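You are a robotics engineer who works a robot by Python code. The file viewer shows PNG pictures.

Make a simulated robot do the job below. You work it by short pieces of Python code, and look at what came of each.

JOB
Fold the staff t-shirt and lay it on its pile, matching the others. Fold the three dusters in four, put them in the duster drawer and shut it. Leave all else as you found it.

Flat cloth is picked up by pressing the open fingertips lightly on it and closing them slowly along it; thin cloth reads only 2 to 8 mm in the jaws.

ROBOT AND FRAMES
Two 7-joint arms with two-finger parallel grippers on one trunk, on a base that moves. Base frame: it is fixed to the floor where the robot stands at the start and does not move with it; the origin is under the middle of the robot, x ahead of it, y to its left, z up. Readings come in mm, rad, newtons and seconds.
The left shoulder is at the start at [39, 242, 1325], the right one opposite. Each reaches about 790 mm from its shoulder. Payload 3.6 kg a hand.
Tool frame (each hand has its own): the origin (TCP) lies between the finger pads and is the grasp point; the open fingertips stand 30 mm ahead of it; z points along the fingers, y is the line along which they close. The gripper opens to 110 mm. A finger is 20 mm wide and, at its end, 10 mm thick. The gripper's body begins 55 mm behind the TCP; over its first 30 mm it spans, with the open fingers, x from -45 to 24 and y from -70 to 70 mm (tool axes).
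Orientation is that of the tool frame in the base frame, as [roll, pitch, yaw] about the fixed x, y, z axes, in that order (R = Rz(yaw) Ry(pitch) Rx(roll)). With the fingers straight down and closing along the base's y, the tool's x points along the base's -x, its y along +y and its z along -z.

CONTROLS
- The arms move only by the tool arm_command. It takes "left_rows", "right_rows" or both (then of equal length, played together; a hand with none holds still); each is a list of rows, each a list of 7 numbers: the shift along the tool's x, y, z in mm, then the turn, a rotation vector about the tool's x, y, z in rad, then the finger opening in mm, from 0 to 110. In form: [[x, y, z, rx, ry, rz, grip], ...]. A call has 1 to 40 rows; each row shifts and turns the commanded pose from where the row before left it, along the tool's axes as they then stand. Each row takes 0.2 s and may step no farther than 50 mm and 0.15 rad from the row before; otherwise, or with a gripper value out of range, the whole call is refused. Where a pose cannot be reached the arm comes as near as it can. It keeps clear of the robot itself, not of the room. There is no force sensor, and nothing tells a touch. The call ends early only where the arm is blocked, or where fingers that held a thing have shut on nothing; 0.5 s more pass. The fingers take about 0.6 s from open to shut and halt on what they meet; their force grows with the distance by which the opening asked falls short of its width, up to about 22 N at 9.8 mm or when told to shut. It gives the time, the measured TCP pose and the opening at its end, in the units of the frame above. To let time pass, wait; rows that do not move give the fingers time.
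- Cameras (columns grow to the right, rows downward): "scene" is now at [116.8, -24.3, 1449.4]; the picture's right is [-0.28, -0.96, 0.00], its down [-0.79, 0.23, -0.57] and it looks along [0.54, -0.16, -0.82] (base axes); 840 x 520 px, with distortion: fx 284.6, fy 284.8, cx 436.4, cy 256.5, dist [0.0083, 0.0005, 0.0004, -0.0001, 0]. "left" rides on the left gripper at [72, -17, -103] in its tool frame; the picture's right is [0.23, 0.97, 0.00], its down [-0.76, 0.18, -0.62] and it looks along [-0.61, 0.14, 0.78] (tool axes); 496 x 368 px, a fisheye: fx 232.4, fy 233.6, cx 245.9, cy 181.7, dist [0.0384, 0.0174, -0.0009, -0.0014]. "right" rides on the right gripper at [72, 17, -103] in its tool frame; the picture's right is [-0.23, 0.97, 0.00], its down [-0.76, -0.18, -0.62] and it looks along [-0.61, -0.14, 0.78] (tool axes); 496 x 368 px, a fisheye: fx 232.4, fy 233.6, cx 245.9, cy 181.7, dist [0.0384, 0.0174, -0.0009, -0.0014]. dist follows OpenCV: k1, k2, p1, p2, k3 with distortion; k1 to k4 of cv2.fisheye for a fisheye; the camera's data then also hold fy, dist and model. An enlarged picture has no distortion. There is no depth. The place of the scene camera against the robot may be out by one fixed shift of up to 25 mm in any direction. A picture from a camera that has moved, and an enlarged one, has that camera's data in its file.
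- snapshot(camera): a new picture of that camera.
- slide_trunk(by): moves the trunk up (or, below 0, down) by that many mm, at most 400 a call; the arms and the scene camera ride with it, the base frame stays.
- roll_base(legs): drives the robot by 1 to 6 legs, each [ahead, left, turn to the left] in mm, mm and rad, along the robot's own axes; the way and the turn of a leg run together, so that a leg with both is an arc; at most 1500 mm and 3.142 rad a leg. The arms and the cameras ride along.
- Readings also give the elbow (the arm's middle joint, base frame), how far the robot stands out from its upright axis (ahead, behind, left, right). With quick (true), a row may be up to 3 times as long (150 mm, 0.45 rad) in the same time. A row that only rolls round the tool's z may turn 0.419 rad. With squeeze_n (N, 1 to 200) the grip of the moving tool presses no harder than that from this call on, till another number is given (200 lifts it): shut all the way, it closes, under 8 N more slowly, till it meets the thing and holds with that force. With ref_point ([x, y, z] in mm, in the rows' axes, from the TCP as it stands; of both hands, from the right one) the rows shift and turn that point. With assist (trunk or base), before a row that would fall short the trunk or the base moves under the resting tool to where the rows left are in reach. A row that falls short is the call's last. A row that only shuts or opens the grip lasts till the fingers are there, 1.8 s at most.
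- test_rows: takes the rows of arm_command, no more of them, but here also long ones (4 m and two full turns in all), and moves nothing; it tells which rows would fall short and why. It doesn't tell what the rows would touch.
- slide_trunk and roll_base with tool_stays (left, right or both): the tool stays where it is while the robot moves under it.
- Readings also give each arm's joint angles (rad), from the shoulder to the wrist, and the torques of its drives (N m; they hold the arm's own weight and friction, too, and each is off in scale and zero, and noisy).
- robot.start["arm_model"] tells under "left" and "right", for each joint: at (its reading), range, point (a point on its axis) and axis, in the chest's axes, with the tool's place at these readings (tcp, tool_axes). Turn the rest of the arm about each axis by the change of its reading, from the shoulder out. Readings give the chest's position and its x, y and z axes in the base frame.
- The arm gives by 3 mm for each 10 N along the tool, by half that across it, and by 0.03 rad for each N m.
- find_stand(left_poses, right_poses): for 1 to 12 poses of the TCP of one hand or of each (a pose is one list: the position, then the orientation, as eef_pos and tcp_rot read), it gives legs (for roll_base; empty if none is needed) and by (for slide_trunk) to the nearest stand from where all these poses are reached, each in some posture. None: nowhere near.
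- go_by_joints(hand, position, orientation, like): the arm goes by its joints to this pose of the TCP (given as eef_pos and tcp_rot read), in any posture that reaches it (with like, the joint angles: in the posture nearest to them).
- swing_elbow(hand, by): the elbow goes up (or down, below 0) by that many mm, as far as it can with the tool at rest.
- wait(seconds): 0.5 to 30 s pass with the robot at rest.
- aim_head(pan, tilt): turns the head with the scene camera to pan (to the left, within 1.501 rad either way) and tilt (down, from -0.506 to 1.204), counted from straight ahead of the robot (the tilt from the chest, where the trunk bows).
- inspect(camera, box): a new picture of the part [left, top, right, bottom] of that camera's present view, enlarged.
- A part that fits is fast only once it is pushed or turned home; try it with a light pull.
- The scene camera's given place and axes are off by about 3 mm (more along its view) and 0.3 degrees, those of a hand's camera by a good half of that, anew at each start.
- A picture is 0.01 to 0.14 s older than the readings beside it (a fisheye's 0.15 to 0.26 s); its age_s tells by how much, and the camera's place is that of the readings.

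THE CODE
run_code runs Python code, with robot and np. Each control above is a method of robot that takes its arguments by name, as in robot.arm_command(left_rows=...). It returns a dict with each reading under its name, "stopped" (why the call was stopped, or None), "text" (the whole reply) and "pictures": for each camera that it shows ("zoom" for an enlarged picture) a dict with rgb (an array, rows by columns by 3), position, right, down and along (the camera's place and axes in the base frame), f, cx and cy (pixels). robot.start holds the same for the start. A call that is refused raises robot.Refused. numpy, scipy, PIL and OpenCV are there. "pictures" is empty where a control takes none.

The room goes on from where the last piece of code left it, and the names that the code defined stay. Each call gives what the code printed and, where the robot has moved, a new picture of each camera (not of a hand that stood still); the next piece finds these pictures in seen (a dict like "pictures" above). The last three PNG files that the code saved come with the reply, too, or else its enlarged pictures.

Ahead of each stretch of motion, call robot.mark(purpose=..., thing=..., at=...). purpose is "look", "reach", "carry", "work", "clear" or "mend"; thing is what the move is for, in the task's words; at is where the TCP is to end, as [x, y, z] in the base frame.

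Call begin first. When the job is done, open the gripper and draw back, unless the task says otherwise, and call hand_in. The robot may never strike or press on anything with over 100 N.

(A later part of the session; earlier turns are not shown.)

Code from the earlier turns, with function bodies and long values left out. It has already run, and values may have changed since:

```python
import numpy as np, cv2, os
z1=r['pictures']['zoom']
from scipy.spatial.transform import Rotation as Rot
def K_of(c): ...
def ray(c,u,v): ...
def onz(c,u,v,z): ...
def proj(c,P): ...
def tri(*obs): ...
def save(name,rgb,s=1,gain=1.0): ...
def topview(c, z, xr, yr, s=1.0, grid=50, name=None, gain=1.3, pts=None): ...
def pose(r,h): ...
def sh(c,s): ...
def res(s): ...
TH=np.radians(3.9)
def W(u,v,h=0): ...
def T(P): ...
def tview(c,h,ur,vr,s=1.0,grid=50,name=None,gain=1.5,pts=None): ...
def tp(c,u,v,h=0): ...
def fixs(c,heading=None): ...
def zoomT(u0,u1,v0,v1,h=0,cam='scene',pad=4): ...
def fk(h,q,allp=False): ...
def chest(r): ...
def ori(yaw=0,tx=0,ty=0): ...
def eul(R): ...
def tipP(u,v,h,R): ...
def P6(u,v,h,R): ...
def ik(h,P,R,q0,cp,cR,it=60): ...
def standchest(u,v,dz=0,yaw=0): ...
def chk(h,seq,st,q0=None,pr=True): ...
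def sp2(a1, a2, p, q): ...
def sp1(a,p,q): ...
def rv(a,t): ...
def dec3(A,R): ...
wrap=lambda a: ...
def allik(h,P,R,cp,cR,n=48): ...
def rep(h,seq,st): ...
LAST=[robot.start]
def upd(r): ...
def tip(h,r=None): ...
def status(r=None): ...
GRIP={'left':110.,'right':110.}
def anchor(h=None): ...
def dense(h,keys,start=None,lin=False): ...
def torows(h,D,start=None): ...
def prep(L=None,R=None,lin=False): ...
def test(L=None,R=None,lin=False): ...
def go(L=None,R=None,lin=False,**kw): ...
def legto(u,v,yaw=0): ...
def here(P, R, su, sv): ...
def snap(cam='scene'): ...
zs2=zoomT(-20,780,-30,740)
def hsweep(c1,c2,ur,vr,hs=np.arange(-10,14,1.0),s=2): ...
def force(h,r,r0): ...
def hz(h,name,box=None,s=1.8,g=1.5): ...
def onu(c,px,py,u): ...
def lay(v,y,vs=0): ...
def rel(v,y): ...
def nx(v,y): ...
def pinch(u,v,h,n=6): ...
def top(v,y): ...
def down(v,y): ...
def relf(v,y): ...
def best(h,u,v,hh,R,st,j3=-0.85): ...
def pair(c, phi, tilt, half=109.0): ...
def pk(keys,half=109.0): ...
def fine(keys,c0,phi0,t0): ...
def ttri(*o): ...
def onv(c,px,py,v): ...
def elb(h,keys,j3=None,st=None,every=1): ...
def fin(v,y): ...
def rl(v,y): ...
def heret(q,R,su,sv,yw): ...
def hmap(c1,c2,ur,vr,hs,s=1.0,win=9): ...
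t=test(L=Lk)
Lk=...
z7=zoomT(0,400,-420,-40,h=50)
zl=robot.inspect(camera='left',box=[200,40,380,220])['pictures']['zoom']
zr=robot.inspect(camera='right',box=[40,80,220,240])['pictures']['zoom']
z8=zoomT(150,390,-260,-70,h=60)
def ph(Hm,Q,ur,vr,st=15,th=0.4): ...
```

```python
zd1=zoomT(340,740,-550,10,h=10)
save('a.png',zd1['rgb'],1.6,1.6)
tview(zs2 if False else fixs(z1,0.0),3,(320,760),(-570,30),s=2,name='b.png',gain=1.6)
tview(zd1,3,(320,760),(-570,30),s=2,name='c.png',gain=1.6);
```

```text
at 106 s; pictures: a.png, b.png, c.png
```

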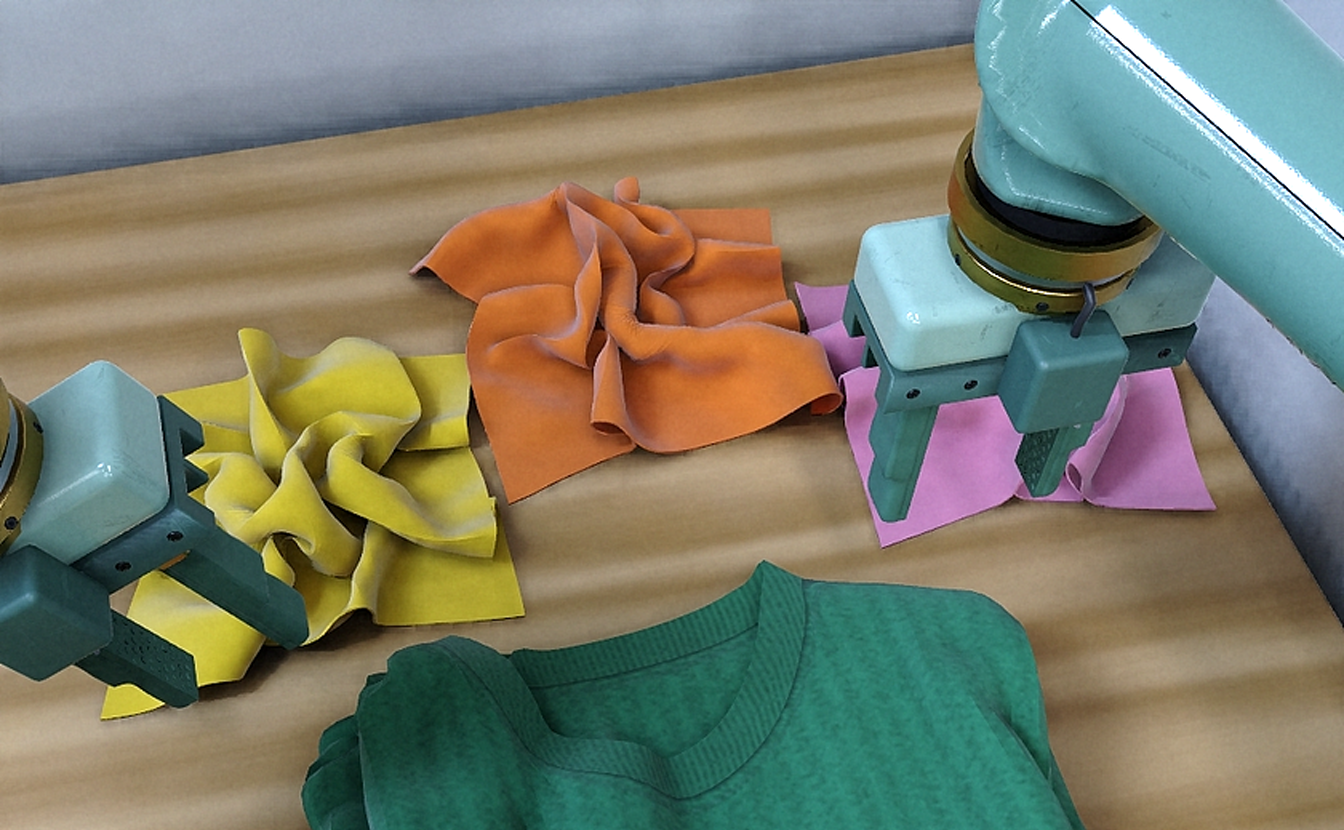

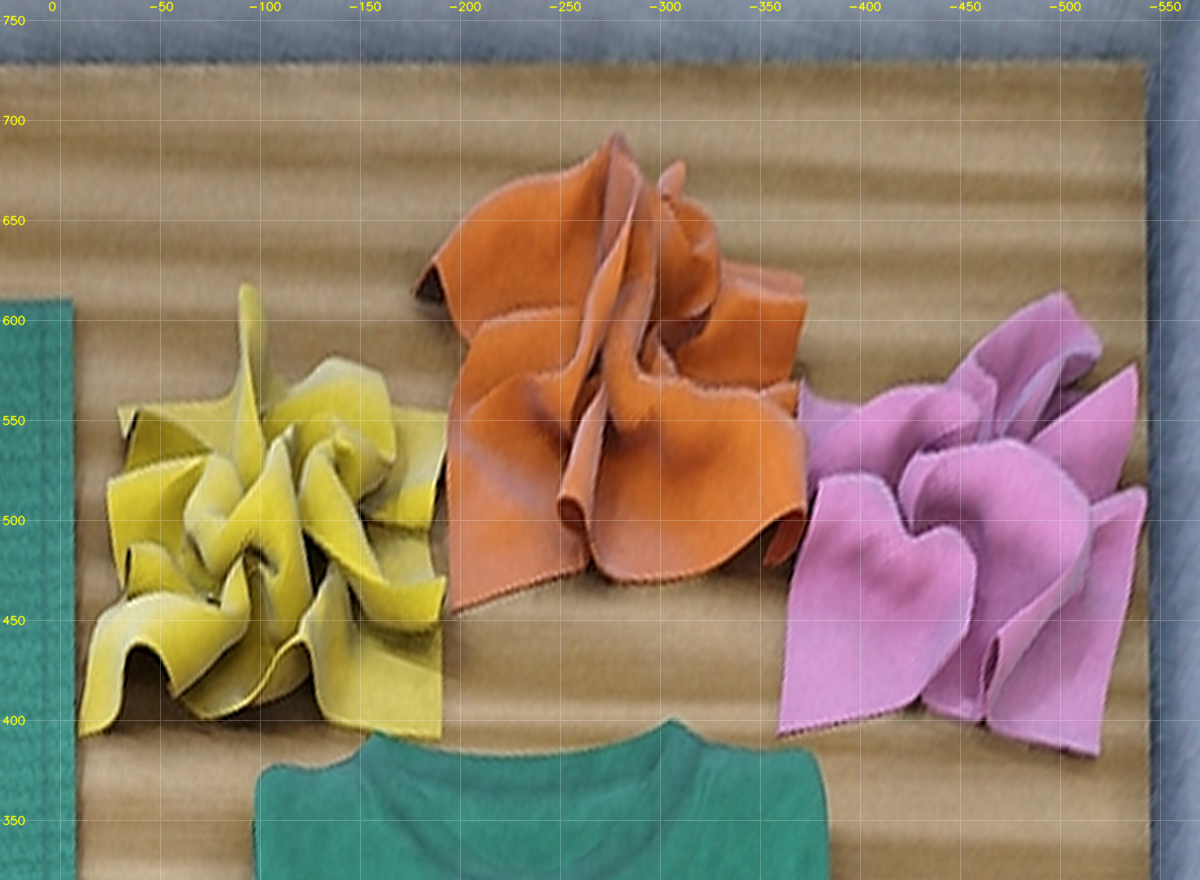

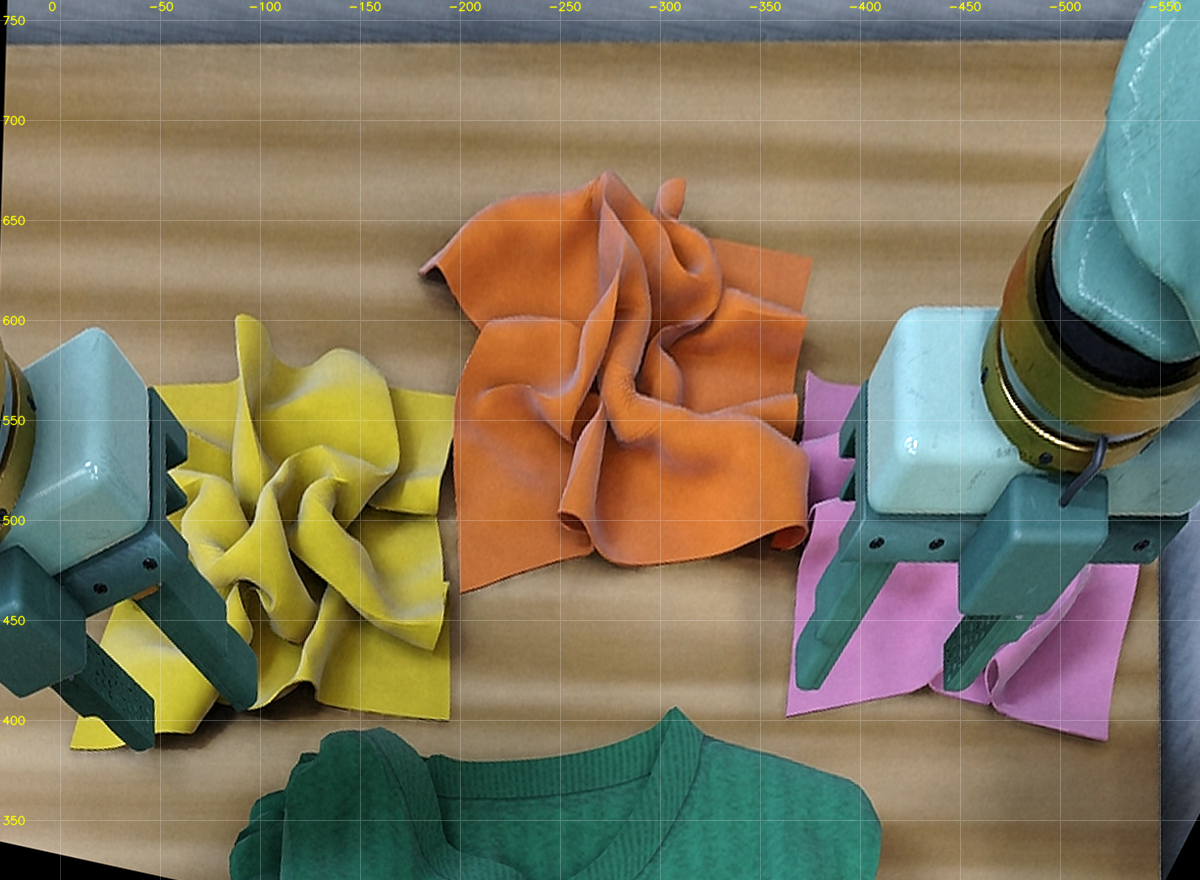

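```python
def B2(st,seq):
    for h,q,R in seq: print('  ',q,best(h,*q,R,st))
for su,sv,yw in((-128,-85,-3),(-128,-60,0)):
    print('yellow',su,sv,yw);B2(standchest(su,sv,-130,yw),[('left',(398,-24,0),ori(0)),('right',(412,-178,0),ori(180))])
for su,sv,yw in((-128,-130,-8),(-128,-160,-12)):
    print('orange',su,sv,yw);B2(standchest(su,sv,-130,yw),[('left',(478,-217,0),ori(0,15,-15)),('right',(498,-350,0),ori(180,20)),('right',(450,-280,0),ori(180,10))])
for su,sv,yw in((-128,-160,-20),(-128,-170,-14)):
    print('pink',su,sv,yw);B2(standchest(su,sv,-130,yw),[('left',(415,-380,0),ori(0,0,-25)),('left',(415,-180,0),ori(0)),('right',(400,-440,0),ori(180,12))])
print('fold');B2(standchest(-190,110,-130,0),[('left',(330,240,280),ori(0,30)),('left',(170,240,120),ori(0,10)),('left',(310,240,8),ori(0,-15))])
print(robot.find_stand(left_poses=[P6(478,-217,0,ori(0))],right_poses=[P6(498,-350,0,ori(180))])['text'])
print(robot.find_stand(left_poses=[P6(398,-24,0,ori(0))],right_poses=[P6(412,-178,0,ori(180))])['text'])
```

```text
yellow -128 -85 -3
   (398, -24, 0) l D=538 m=0.53 q[ 0.9  0.1 -0.9  1.1  1.4 -2.1 -0.1] el[176. 161. 209.] v-range [ 91. 190.]
   (412, -178, 0) r D=563 m=0.41 q[ 1.   0.  -0.8  0.9  1.3 -2.  -0.3] el[ 160. -319.  223.] v-range [-351. -272.]
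yellow -128 -60 0
   (398, -24, 0) l D=559 m=0.34 q[ 0.9 -0.1 -0.8  1.   1.3 -2.1 -0.2] el[163. 145. 214.] v-range [123. 180.]
   (412, -178, 0) r D=545 m=0.57 q[ 1.   0.2 -0.9  1.1  1.4 -2.  -0.3] el[ 165. -329.  215.] v-range [-360. -243.]
orange -128 -130 -8
   (478, -217, 0) l D=580 m=0.30 q[ 1.  -0.1 -0.8  0.7  1.  -1.4 -0.4] el[197.  20. 233.] v-range [ 5. 40.]
   (498, -350, 0) r D=578 m=0.51 q[ 1.   0.1 -0.8  0.8  1.  -1.4 -0.8] el[ 144. -421.  239.] v-range [-445. -350.]
   (450, -280, 0) r D=572 m=0.40 q[ 1.  -0.  -0.8  0.8  1.1 -1.7 -0.6] el[ 143. -386.  230.] v-range [-417. -343.]
orange -128 -160 -12
   (478, -217, 0) l D=551 m=0.55 q[ 1.   0.1 -0.9  1.   1.1 -1.5 -0.3] el[215.  41. 214.] v-range [-30.  61.]
   (498, -350, 0) r D=596 m=0.30 q[ 1.1 -0.1 -0.9  0.5  1.  -1.3 -0.9] el[ 145. -406.  265.] v-range [-419. -386.]
   (450, -280, 0) r D=593 m=0.19 q[ 1.1 -0.2 -0.8  0.6  1.  -1.6 -0.7] el[ 141. -373.  260.] v-range [-391. -378.]
pink -128 -160 -20
   (415, -380, 0) l D=580 m=0.34 q[ 1.  -0.1 -0.8  0.7  1.3 -1.4 -0.3] el[226. -70. 230.] v-range [-89. -56.]
   (415, -180, 0) l D=516 m=0.72 q[ 0.9  0.3 -0.8  1.3  1.5 -2.1  0.1] el[239.  49. 202.] v-range [-55.  70.]
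   (400, -440, 0) r D=560 m=0.49 q[ 1.   0.1 -0.8  1.   1.2 -1.7 -0.8] el[  70. -492.  221.] v-range [-531. -425.]
pink -128 -170 -14
   (415, -380, 0) l D=598 m=0.18 q[ 1.1 -0.2 -0.9  0.4  1.4 -1.3 -0.5] el[209. -95. 266.] v-range [-92. -90.]
   (415, -180, 0) l D=536 m=0.59 q[ 0.9  0.2 -0.9  1.1  1.4 -2.1  0. ] el[221.  35. 211.] v-range [-45.  57.]
   (400, -440, 0) r D=535 m=0.66 q[ 0.9  0.3 -0.9  1.2  1.2 -1.8 -0.7] el[  78. -525.  211.] v-range [-564. -410.]
fold
   (330, 240, 280) l D=398 m=0.34 q[ 1.3  0.4 -0.9  1.9  1.9 -2.5  0.5] el[129. 469. 319.] v-range [469. 509.]
   (170, 240, 120) l D=312 m=0.28 q[ 0.9  0.6 -1.   2.2  2.  -2.6  0.8] el[ 71. 502. 229.] v-range [502. 528.]
   (310, 240, 8) l D=560 m=0.55 q[ 1.   0.2 -0.9  1.   1.8 -2.3 -0.1] el[114. 380. 230.] v-range [321. 404.]
legs: []
by: -400.0
legs: []
by: -400.0
at 106 s; pictures: scene
```

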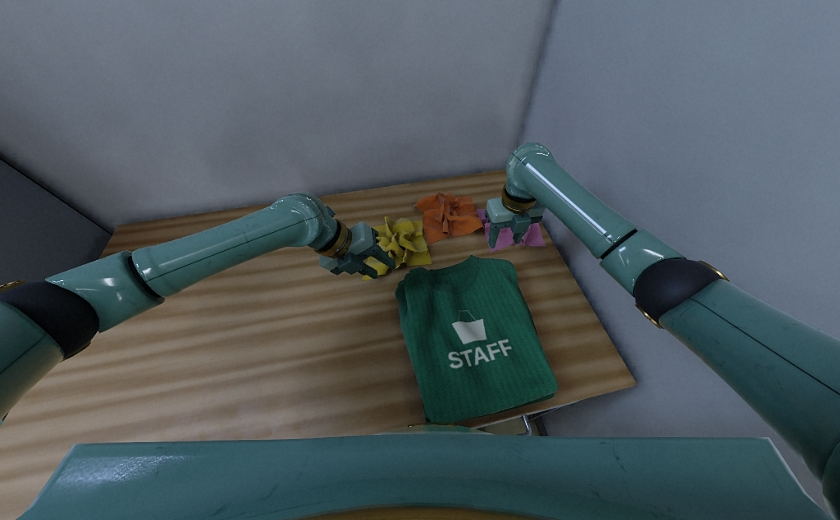

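```python
robot.mark(purpose='reach',thing='yellow duster',at=[float(x) for x in tipP(398,-24,0,ori(0))])
r=upd(robot.roll_base(legs=[legto(-138,-75,-2)]));anchor();status()
r=upd(robot.slide_trunk(by=-150,tool_stays='both'));anchor();status();print(r['chest axes'],r['trunk travel left (down, up)'])
```

```text
t 107.2 stopped None base [-138.  -80.] -2.1 out [630.0, 290.0, 500.0, 390.0] chest [457.1, -84.8, 1324.8]
  left tip [316.3  15.9 124.4] z [ 0.09 -0.49 -0.87] yaw -80 w 39.8 q [ 0.89  0.72 -1.23  1.7   1.6  -1.18 -1.78] el [110. 341. 360.]
  right tip [ 387.6 -262.4  115.5] z [ 0.  0. -1.] yaw -80 w 51.0 q [ 0.89  0.3  -0.84  1.18  1.43 -2.03 -2.09] el [ 130. -398.  332.]
t 110.2 stopped None base [-138.  -81.] -2.1 out [630.0, 290.0, 530.0, 440.0] chest [495.1, -83.9, 1174.4]
  left tip [315.8  16.  124.9] z [ 0.09 -0.49 -0.87] yaw -80 w 39.8 q [ 1.24  0.86 -1.16  2.08  1.85 -1.46 -1.39] el [157. 375. 275.]
  right tip [ 387.4 -262.8  116.3] z [ 0.  0. -1.] yaw -80 w 51.0 q [ 1.24  0.48 -0.95  1.6   2.09 -2.48 -1.48] el [ 188. -454.  248.]
[[0.9867, 0.0345, -0.1589], [-0.035, 0.9994, 0.0], [0.1588, 0.0056, 0.9873]] [-288.0, 475.0]
at 110 s; pictures: scene, right, left
```

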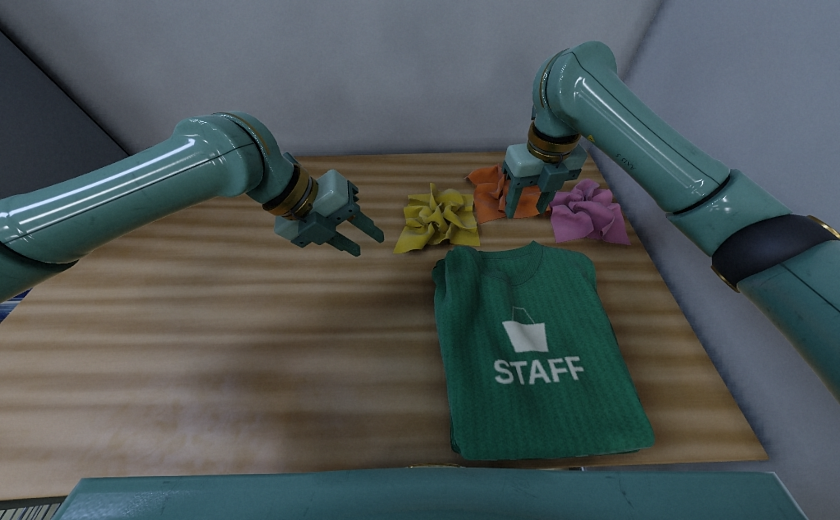

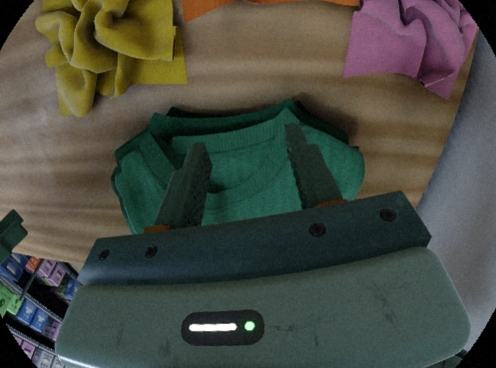

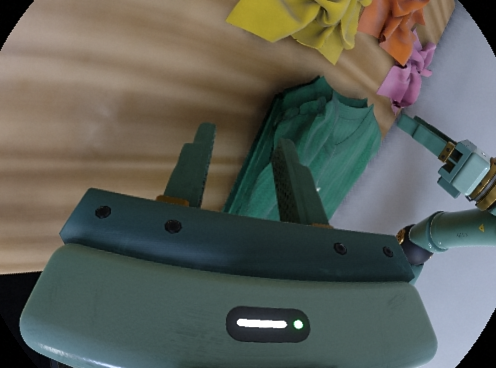

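```python
def cstand(su,sv,yw):
    x,y,a=LAST[0]['robot x, y, heading'];c,Rc=chest(LAST[0]);M=Rot.from_euler('z',TH+np.radians(yw)-a).as_matrix();b=W(su,sv);b[2]=0
    return b+M@(c-[x,y,0]),M@Rc
zy=zoomT(360,640,-210,20,h=10);save('a.png',zy['rgb'],1.3,1.6)
zl=hz('left','b.png',box=[215,0,375,80],s=1.6,g=1.6)
zp=zoomT(370,660,-545,-190,h=10);save('c.png',zp['rgb'],1.5,1.6)
```

```text
at 110 s; pictures: a.png, b.png, c.png
```

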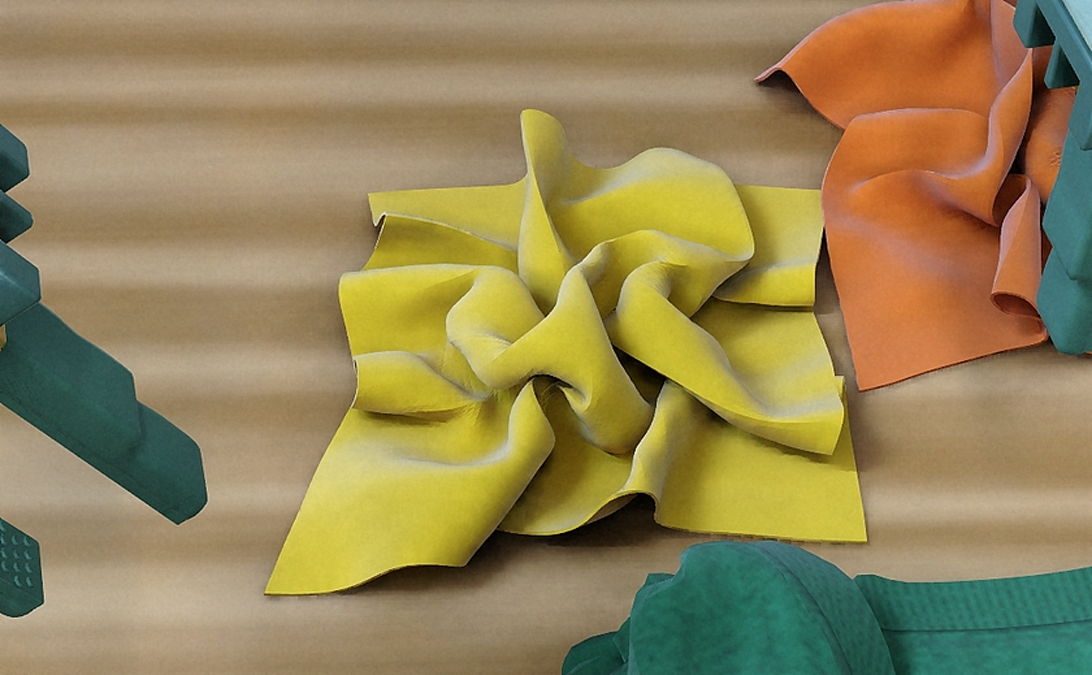

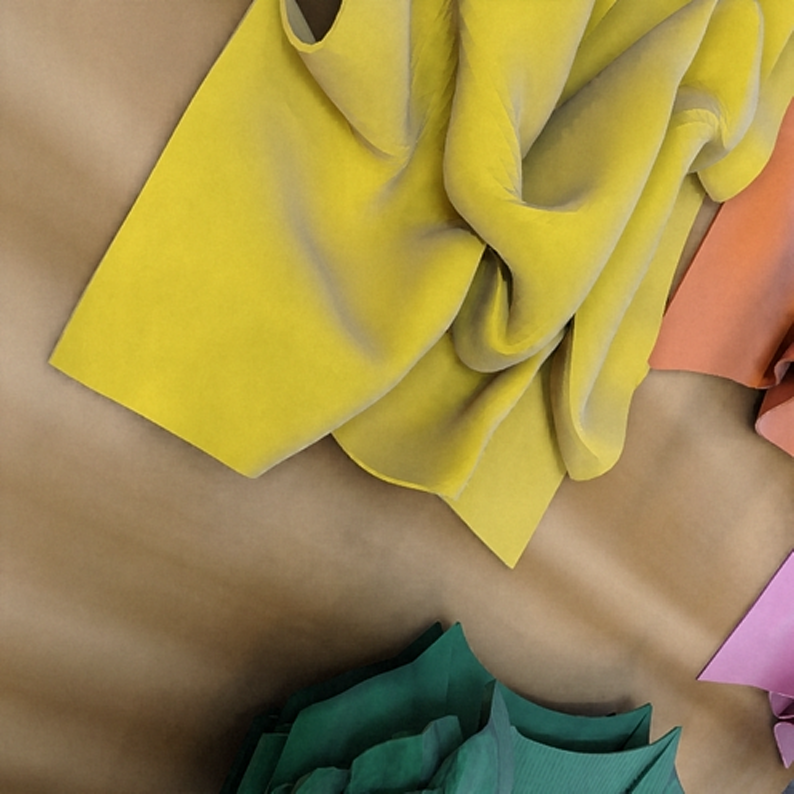

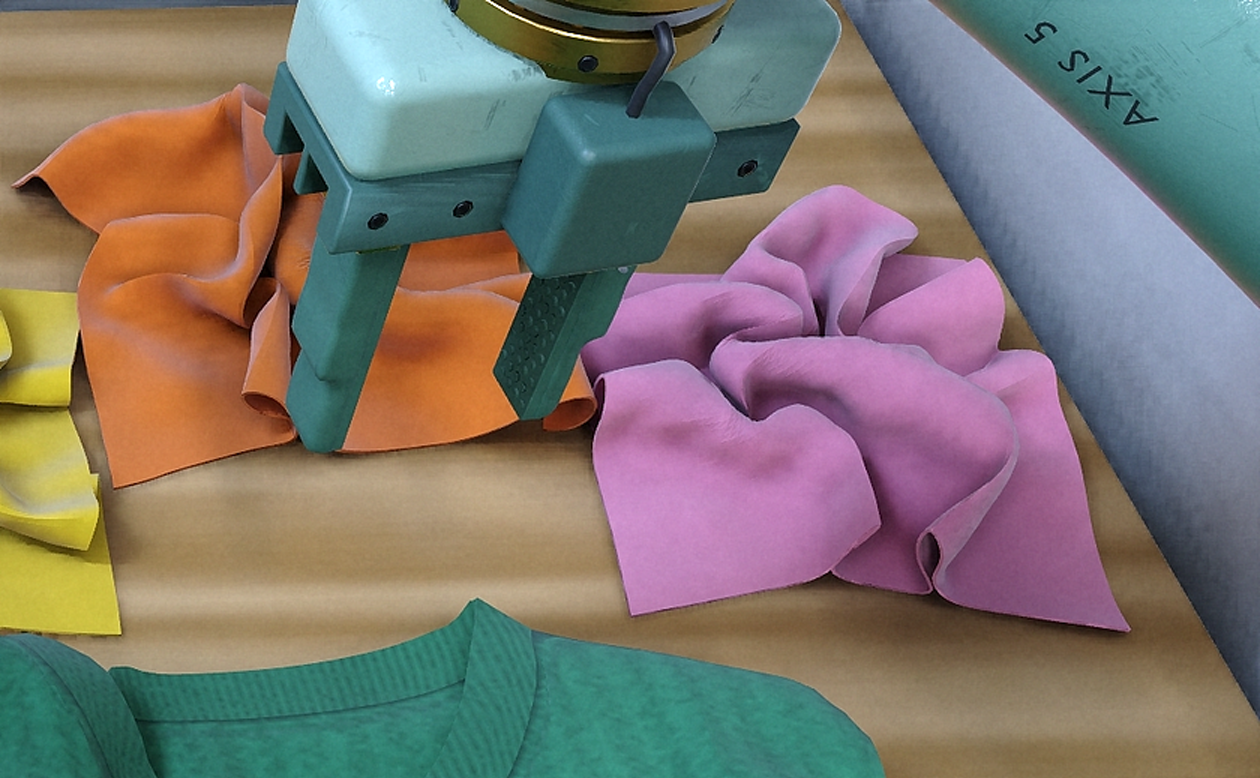

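```python
print('Y NL',ttri((zy,264/1.3,594/1.3),(zl,49/1.6,361/1.6)),'Y NR',ttri((zy,867/1.3,542/1.3),(zl,513/1.6,568/1.6)))
print('O NL',ttri((zy,860/1.3,391/1.3),(zl,650/1.6,368/1.6)),'P NL',ttri((zp,632/1.5,616/1.5),(zl,697/1.6,680/1.6)))
print(tp(zy,264/1.3,594/1.3),tp(zy,867/1.3,542/1.3),tp(zp,632/1.5,616/1.5),tp(zp,1130/1.5,631/1.5))
Lk=[(7,(385,-20,85),ori(335,0,-5),38),(4,(397,-27,32),ori(0),38)]
Rk=[(7,(405,-200,100),ori(212),34),(5,(410,-178,32),ori(180),33)]
t=test(L=Lk,R=Rk)
if 'every row' in t['text']:
    r=go(L=Lk,R=Rk)
    tview(snap('left'),0,(330,500),(-120,40),s=3,name='b.png');tview(snap('right'),0,(330,500),(-250,-90),s=3,name='c.png')
```

```text
Y NL (array([390.,  -5.,  -5.]), [1.3, 1.3]) Y NR (array([ 403., -196.,   -2.]), [0.6, 0.6])
O NL (array([ 467., -202.,    1.]), [1.3, 1.3]) P NL (array([ 404., -365.,   -2.]), [0.9, 0.9])
[387.8  -6.4   0. ] [ 401.7 -196.     0. ] [ 403.7 -364.4    0. ] [ 392. -525.    0.]
!! step right_rows 18.367152306448816 0.16946188363364825
12 rows: every row is in reach
!! step right_rows 18.367152306448816 0.16946188363364825
Traceback (most recent call last):
  File "code57", line 9, in <module>
    r=go(L=Lk,R=Rk)
  File "code12", line 46, in go
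    D,rows=prep(L,R,lin);r=upd(robot.arm_command(**rows,**kw))
                               ~~~~~~~~~~~~~~~~~^^^^^^^^^^^^^
Refused: row 1 steps farther than a row can; nothing moved
at 110 s; pictures: scene
```

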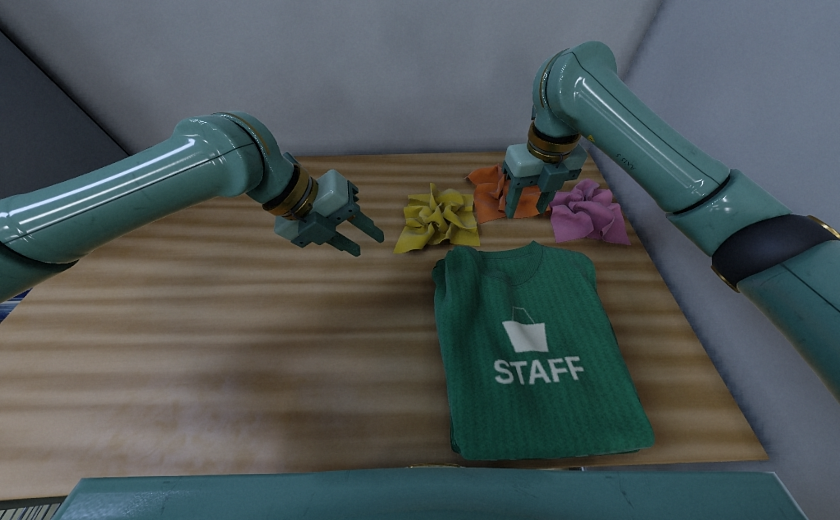

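```python
Lk=[(8,(385,-20,85),ori(335,0,-5),38),(5,(398,-27,32),ori(0),38)]
Rk=[(8,(405,-200,100),ori(216),34),(5,(411,-179,32),ori(180),33)]
r=go(L=Lk,R=Rk)
tview(snap('left'),-2,(330,500),(-120,40),s=3,name='b.png');tview(snap('right'),-2,(330,500),(-250,-90),s=3,name='c.png');
```

```text
t 113.3 stopped None base [-138.  -81.] -2.1 out [610.0, 290.0, 370.0, 380.0] chest [495.3, -84.1, 1174.9]
  left tip [397.8 -27.5  31.2] z [-0.  0. -1.] yaw 0 w 36.8 q [ 1.5   0.3  -1.6   1.36  1.9  -1.72  0.07] el [247. 216. 298.]
  right tip [ 411.1 -178.7   31.2] z [ 0. -0. -1.] yaw -180 w 34.0 q [ 1.28  0.27 -1.24  1.3   1.76 -2.01 -0.01] el [ 210. -388.  246.]
  err left [-0.2 -0.5 -0.8] tq [18.13, -0.3, 4.82, 1.31, -0.15, 0.16, -0.02]
  err right [-0.   0.3 -0.8] tq [11.42, -0.61, 5.2, 4.27, -0.09, 0.04, 0.0]
at 113 s; pictures: scene, right, left, b.png, c.png
```

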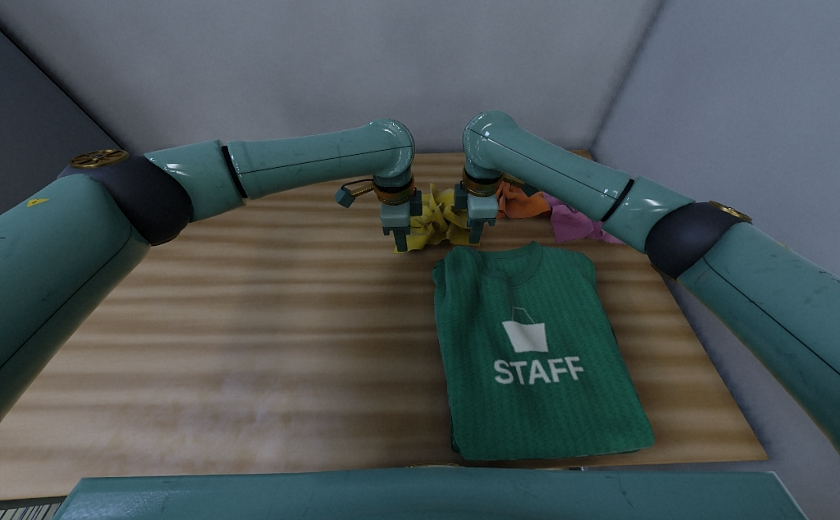

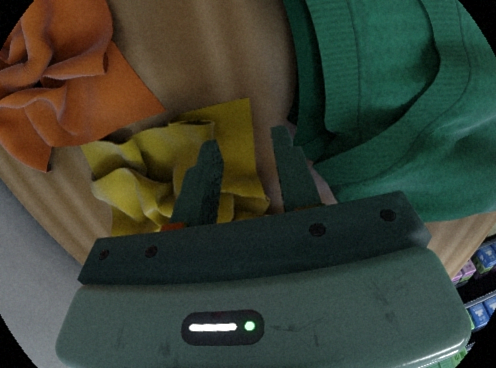

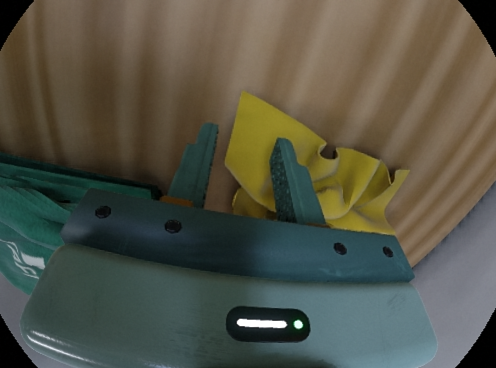

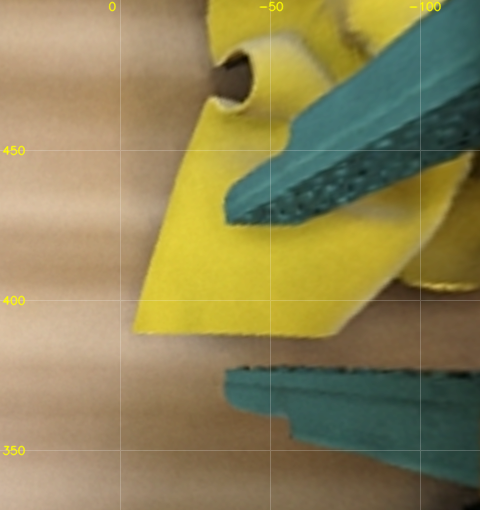

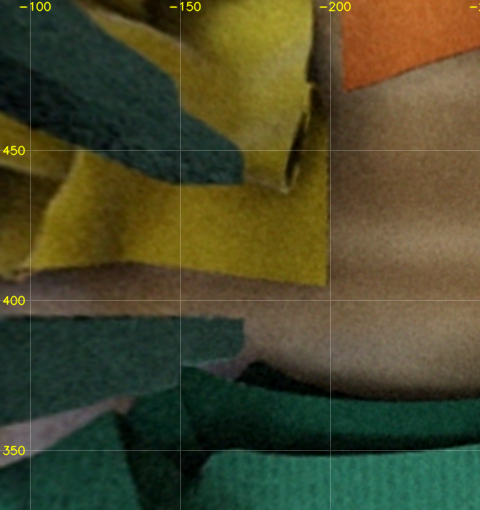

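```python
r0=LAST[0]
Lk=[(2,(401,-26,12),None,None),(2,(401,-25,3),None,None),(2,(401,-25,-5),None,None)]
Rk=[(1,(404,-184,22),None,None),(2,(403,-184,5),None,None),(1,(414,-184,3),None,None),(2,(416,-184,-6),None,None)]
r=go(L=Lk,R=Rk)
for h in('left','right'):print(h,force(h,r,r0))
hz('left','b.png',s=1.3);hz('right','c.png',s=1.3,g=2);
```

```text
t 114.6 stopped stopped in row 5 (right hand): the arm was blocked; the commanded pose is now the measured one base [-138.  -81.] -2.1 out [610.0, 290.0, 360.0, 380.0] chest [494.6, -83.8, 1174.3]
  left tip [400.2 -26.    5.2] z [-0.  0. -1.] yaw 0 w 36.8 q [ 1.45  0.28 -1.6   1.31  1.84 -1.67  0.02] el [244. 211. 282.]
  right tip [ 405.8 -182.9   23.4] z [-0.03 -0.01 -1.  ] yaw -180 w 34.0 q [ 1.27  0.27 -1.24  1.27  1.78 -2.02 -0.02] el [ 209. -387.  243.]
  err left [-0.7 -1.  10.2] tq [19.22, -0.85, 4.69, 1.41, -0.01, 0.11, 0.04]
  err right [-9.3  1.3 29.4] tq [10.68, -1.56, 4.82, 1.58, -0.28, 0.1, -0.08]
time: 114.6
left_eef_pos: [971.1, 1.3, 837.2]
left_tcp_rot: [-3.141, 0.0, 1.636]
left_gripper_width: 36.8
left_joint angles: [1.447, 0.279, -1.602, 1.307, 1.84, -1.674, 0.019]
left_joint torques: [19.22, -0.85, 4.69, 1.41, -0.01, 0.11, 0.04]
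left_elbow: [799.0, 227.0, 1083.9]
right_eef_pos: [988.2, -154.6, 855.4]
right_tcp_rot: [3.11, -0.007, -1.494]
right_gripper_width: 34.0
right_joint angles: [1.274, 0.272, -1.237, 1.274, 1.785, -2.019, -0.023]
right_joint torques: [10.68, -1.56, 4.82, 1.58, -0.28, 0.1, -0.08]
right_elbow: [805.0, -372.0, 1044.9]
left joints allow a turn about the tool's z of: [2.967, -3.316]
right joints allow a turn about the tool's z of: [3.142, -2.967]
trunk travel left (down, up): [-289.0, 474.0]
robot x, y, heading: [437.8, -89.7, 0.031]
stands out: [610.0, 290.0, 360.0, 380.0]
chest position: [494.6, -83.8, 1174.3]
chest axes: [[0.9867, 0.0348, -0.1587], [-0.0352, 0.9994, -0.0001], [0.1586, 0.0057, 0.9873]]
head pan, tilt: [-0.002, 0.949]
stopped in row 5 (right hand): the arm was blocked; the commanded pose is now the measured one
left [ 0.8 -0.1 -2.2]
right [-3.6 -1.4  4.6]
at 115 s; pictures: scene, right, left, b.png, c.png
```

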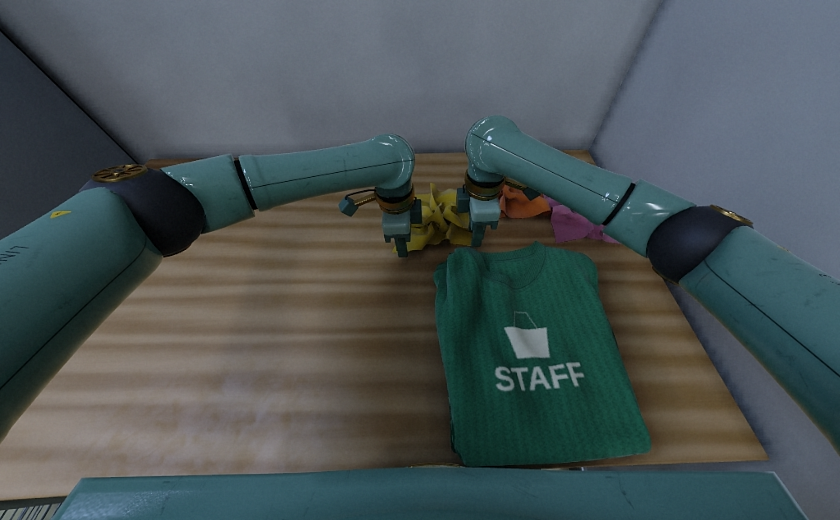

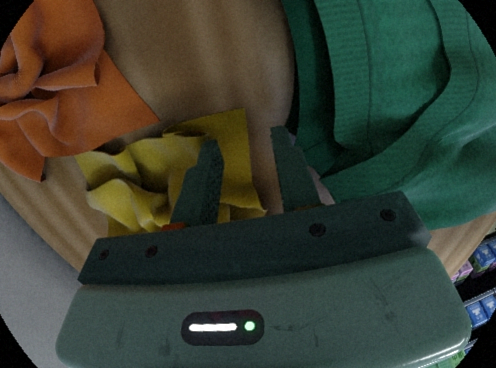

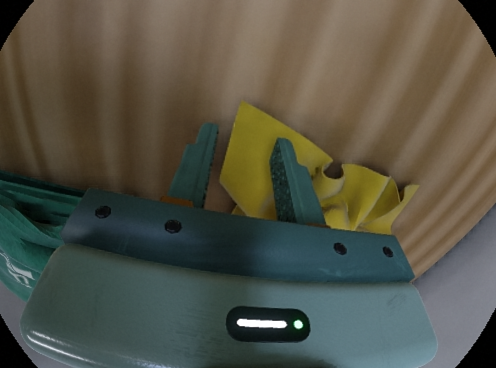

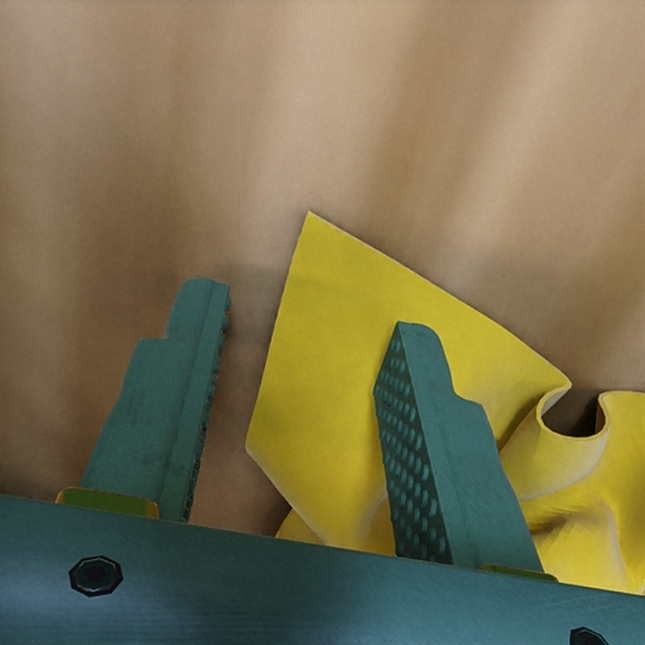

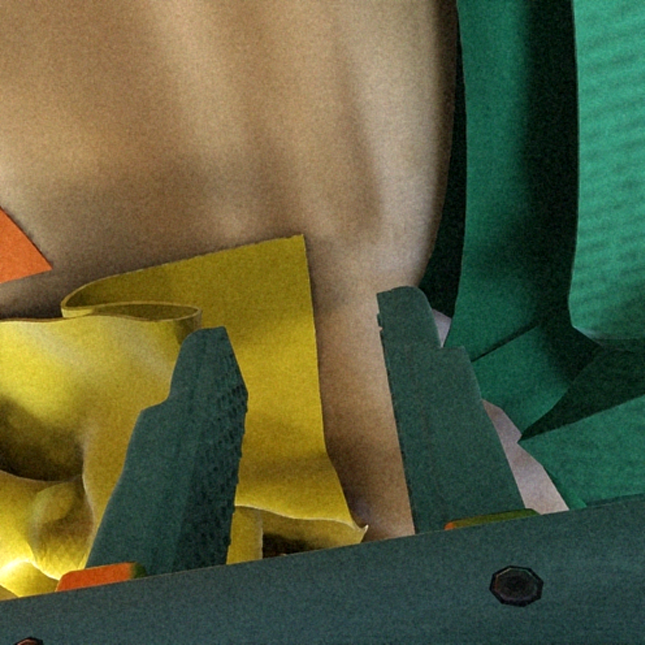

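```python
z7=zoomT(-10,400,-420,-60,h=45);tview(z7,48,(-20,420),(-460,0),s=1.6,name='a.png',gain=1.8)
GRIP.update(left=38.,right=33.)
Lk=[(4,(401,-25,4),None,None),(2,None,None,None),(2,(401,-25,-5),None,None)]
Rk=[(2,(408,-185,25),ori(180),14),(2,(407,-185,4),None,None),(2,(417,-185,3),None,33),(2,(417,-185,-6),None,None)]
r=go(L=Lk,R=Rk)
for h in('left','right'):print(h,force(h,r,r0))
hz('left','b.png',s=1.3);hz('right','c.png',s=1.3,g=2);
```

```text
t 117.2 stopped None base [-138.  -81.] -2.1 out [620.0, 290.0, 360.0, 370.0] chest [494.3, -83.9, 1175.1]
  left tip [401.9 -25.4  -2.4] z [ 0. -0. -1.] yaw 0 w 36.8 q [ 1.43  0.27 -1.6   1.29  1.82 -1.66 -0.  ] el [243. 209. 278.]
  right tip [ 418.7 -184.4   -4.2] z [ 0.02  0.01 -1.  ] yaw -180 w 33.6 q [ 1.22  0.26 -1.22  1.22  1.64 -1.9  -0.13] el [ 203. -384.  228.]
  err left [ 0.8 -0.4  2.6] tq [15.75, -1.87, 3.84, 1.01, -0.01, 0.27, 0.01]
  err right [1.1 0.4 1.8] tq [10.4, -1.58, 4.09, 3.25, -0.11, 0.07, 0.0]
left [0.  1.9 5. ]
right [-1.1 -1.   3.6]
at 117 s; pictures: scene, right, left, a.png, b.png, c.png
```

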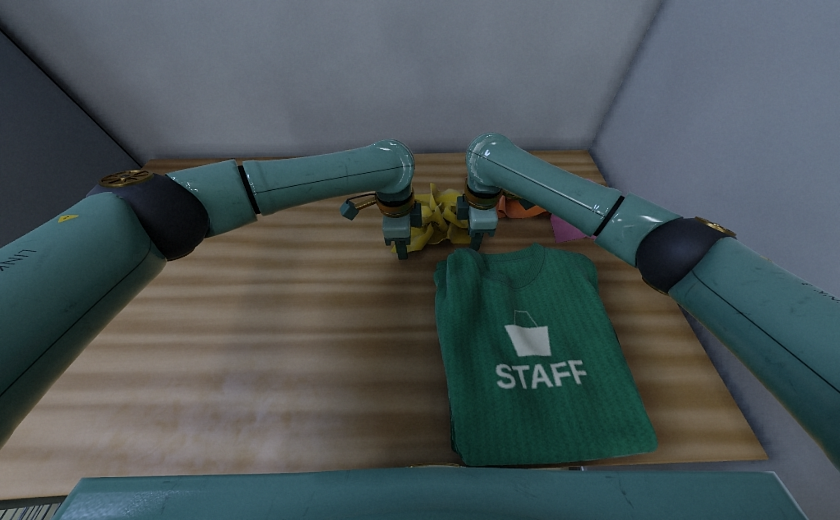

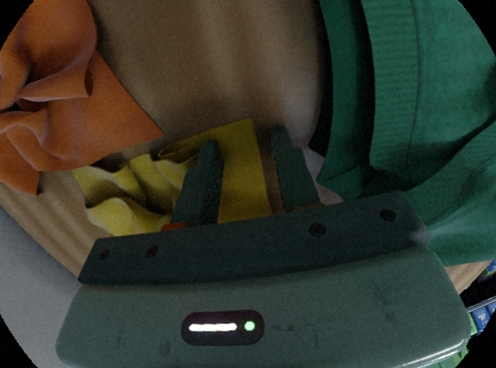

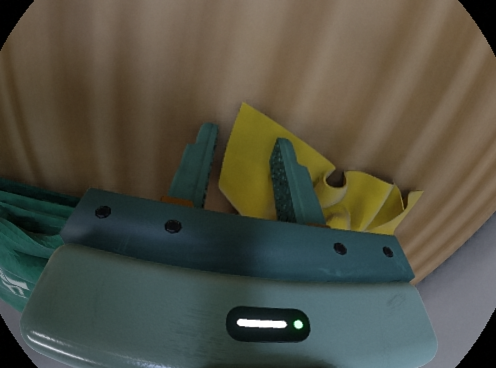

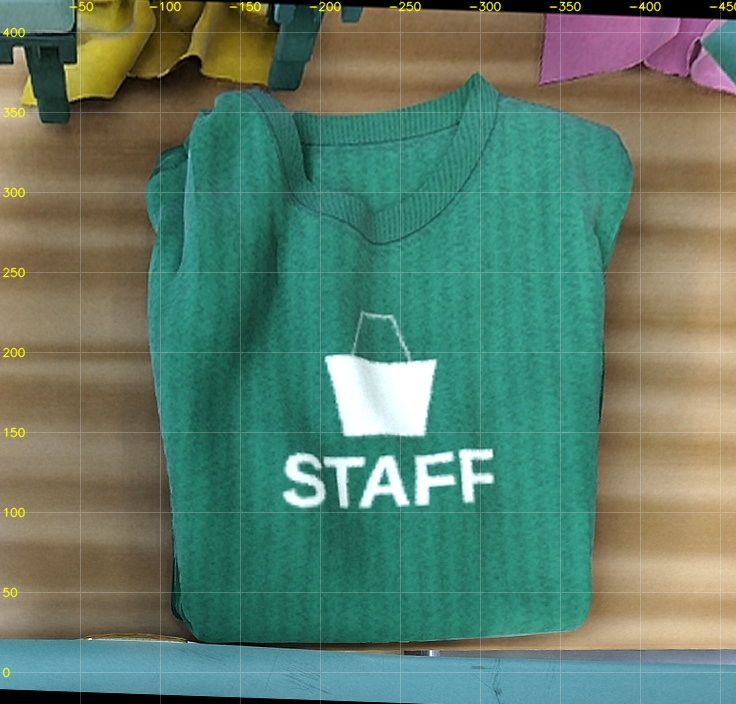

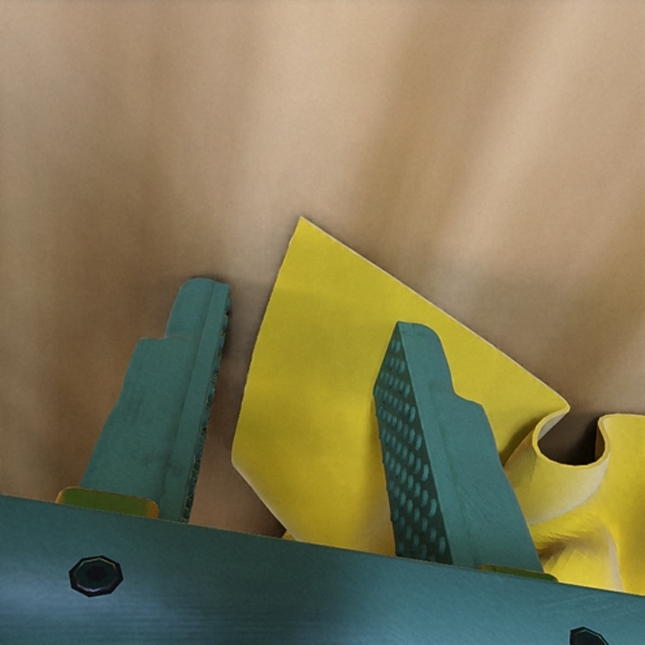

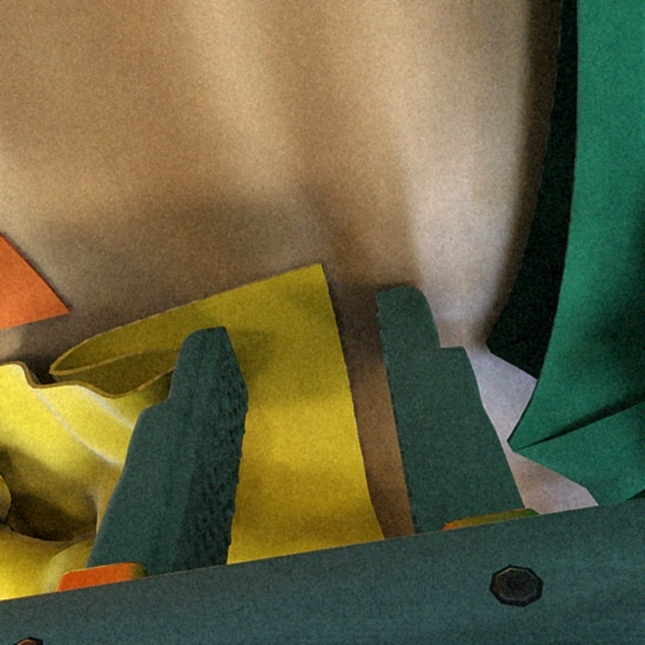

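```python
k=[(2,None,None,14),(1,None,None,0)]
r=go(L=k,R=k)
hz('left','b.png',s=1.3);hz('right','c.png',s=1.3,g=2);
```

```text
t 123.5 stopped None base [-138.  -81.] -2.1 out [620.0, 290.0, 360.0, 370.0] chest [494.6, -83.9, 1175.0]
  left tip [401.9 -25.5  -2.3] z [-0. -0. -1.] yaw 0 w 3.8 q [ 1.43  0.27 -1.6   1.28  1.83 -1.66 -0.  ] el [243. 209. 278.]
  right tip [ 419.1 -184.1   -4.1] z [ 0.03  0.   -1.  ] yaw -180 w 2.4 q [ 1.22  0.26 -1.22  1.23  1.63 -1.9  -0.12] el [ 203. -384.  228.]
  err left [ 1.  -0.4  2.7] tq [16.28, -0.65, 3.77, 0.9, -0.18, 0.09, 0.0]
  err right [1.2 0.8 1.9] tq [9.35, -0.99, 3.48, 3.19, 0.21, 0.02, 0.04]
at 124 s; pictures: scene, right, left, b.png, c.png
```

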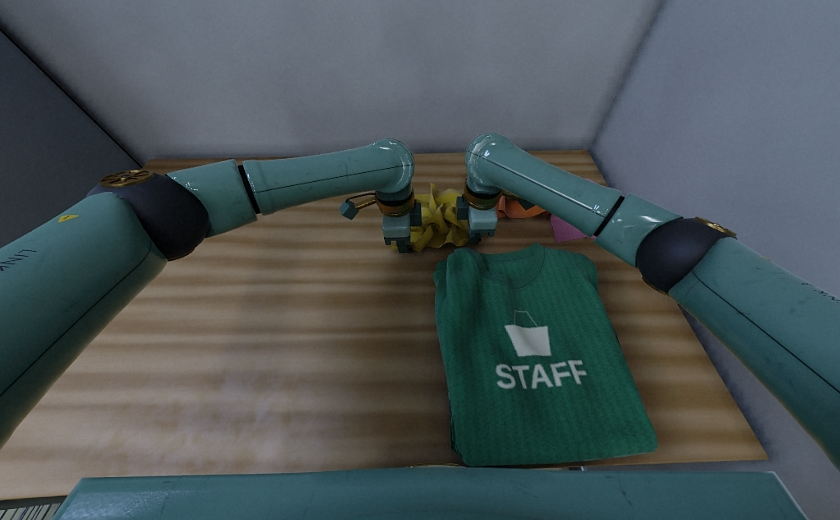

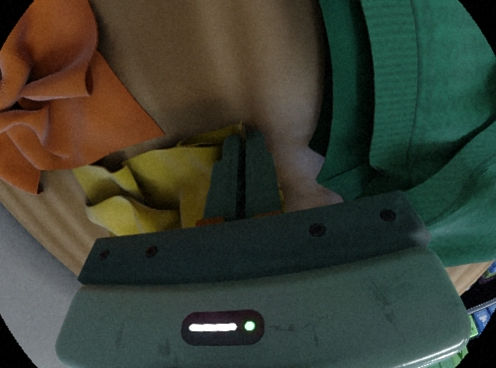

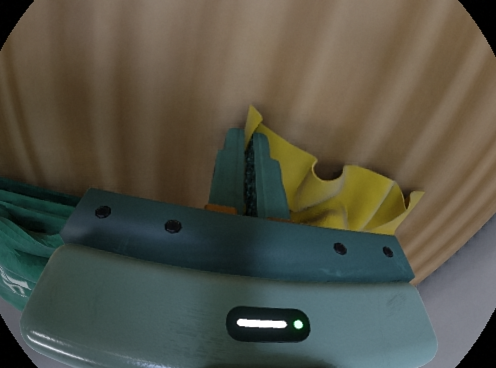

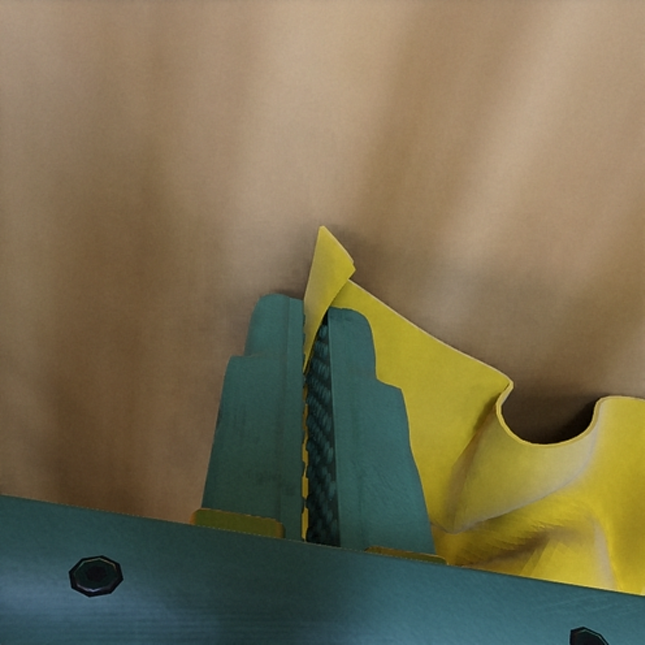

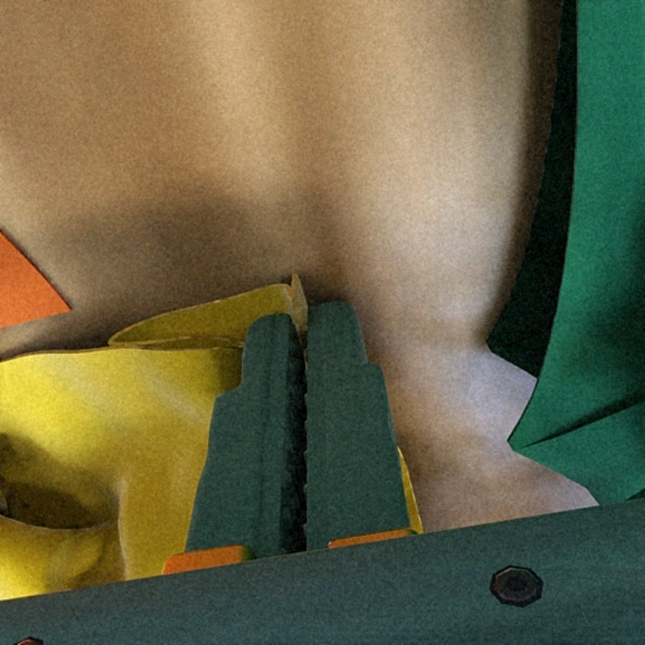

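```python
robot.mark(purpose='work',thing='yellow duster',at=[float(x) for x in tipP(400,55,330,ori(0,30))])
Lk=[(3,(408,-15,55),None,None),(4,(420,15,190),ori(0,12),None),(5,(420,45,330),ori(0,32),None)]
Rk=[(3,(421,-178,55),None,None),(4,(422,-175,190),ori(180,12),None),(5,(420,-185,330),ori(180,32),None)]
t=test(L=Lk,R=Rk)
if 'every row' in t['text']:
    r=go(L=Lk,R=Rk)
    z=fixs(robot.inspect(camera='scene',box=[310,20,560,270])['pictures']['zoom']);save('a.png',z['rgb'],1.5,1.6)
```

```text
12 rows: every row is in reach
t 126.9 stopped None base [-138.  -81.] -2.1 out [570.0, 290.0, 460.0, 420.0] chest [495.5, -84.1, 1175.4]
  left tip [422.1  45.  330.4] z [ 0.53 -0.   -0.85] yaw 0 w 2.6 q [ 2.04  0.62 -1.47  1.86  2.   -1.95  0.33] el [209. 311. 455.]
  right tip [ 414.1 -186.7  329.6] z [ 0.54  0.   -0.84] yaw 180 w 2.4 q [ 1.8   0.45 -1.18  1.83  1.98 -2.26  0.45] el [ 218. -443.  401.]
  err left [2.2 0.1 0.5] tq [15.26, -1.69, 4.98, -1.71, -0.56, -0.01, 0.03]
  err right [-6.3 -1.8 -0.6] tq [10.28, 0.37, 5.81, -1.05, -0.52, -0.17, 0.02]
at 127 s; pictures: scene, right, left, a.png
```

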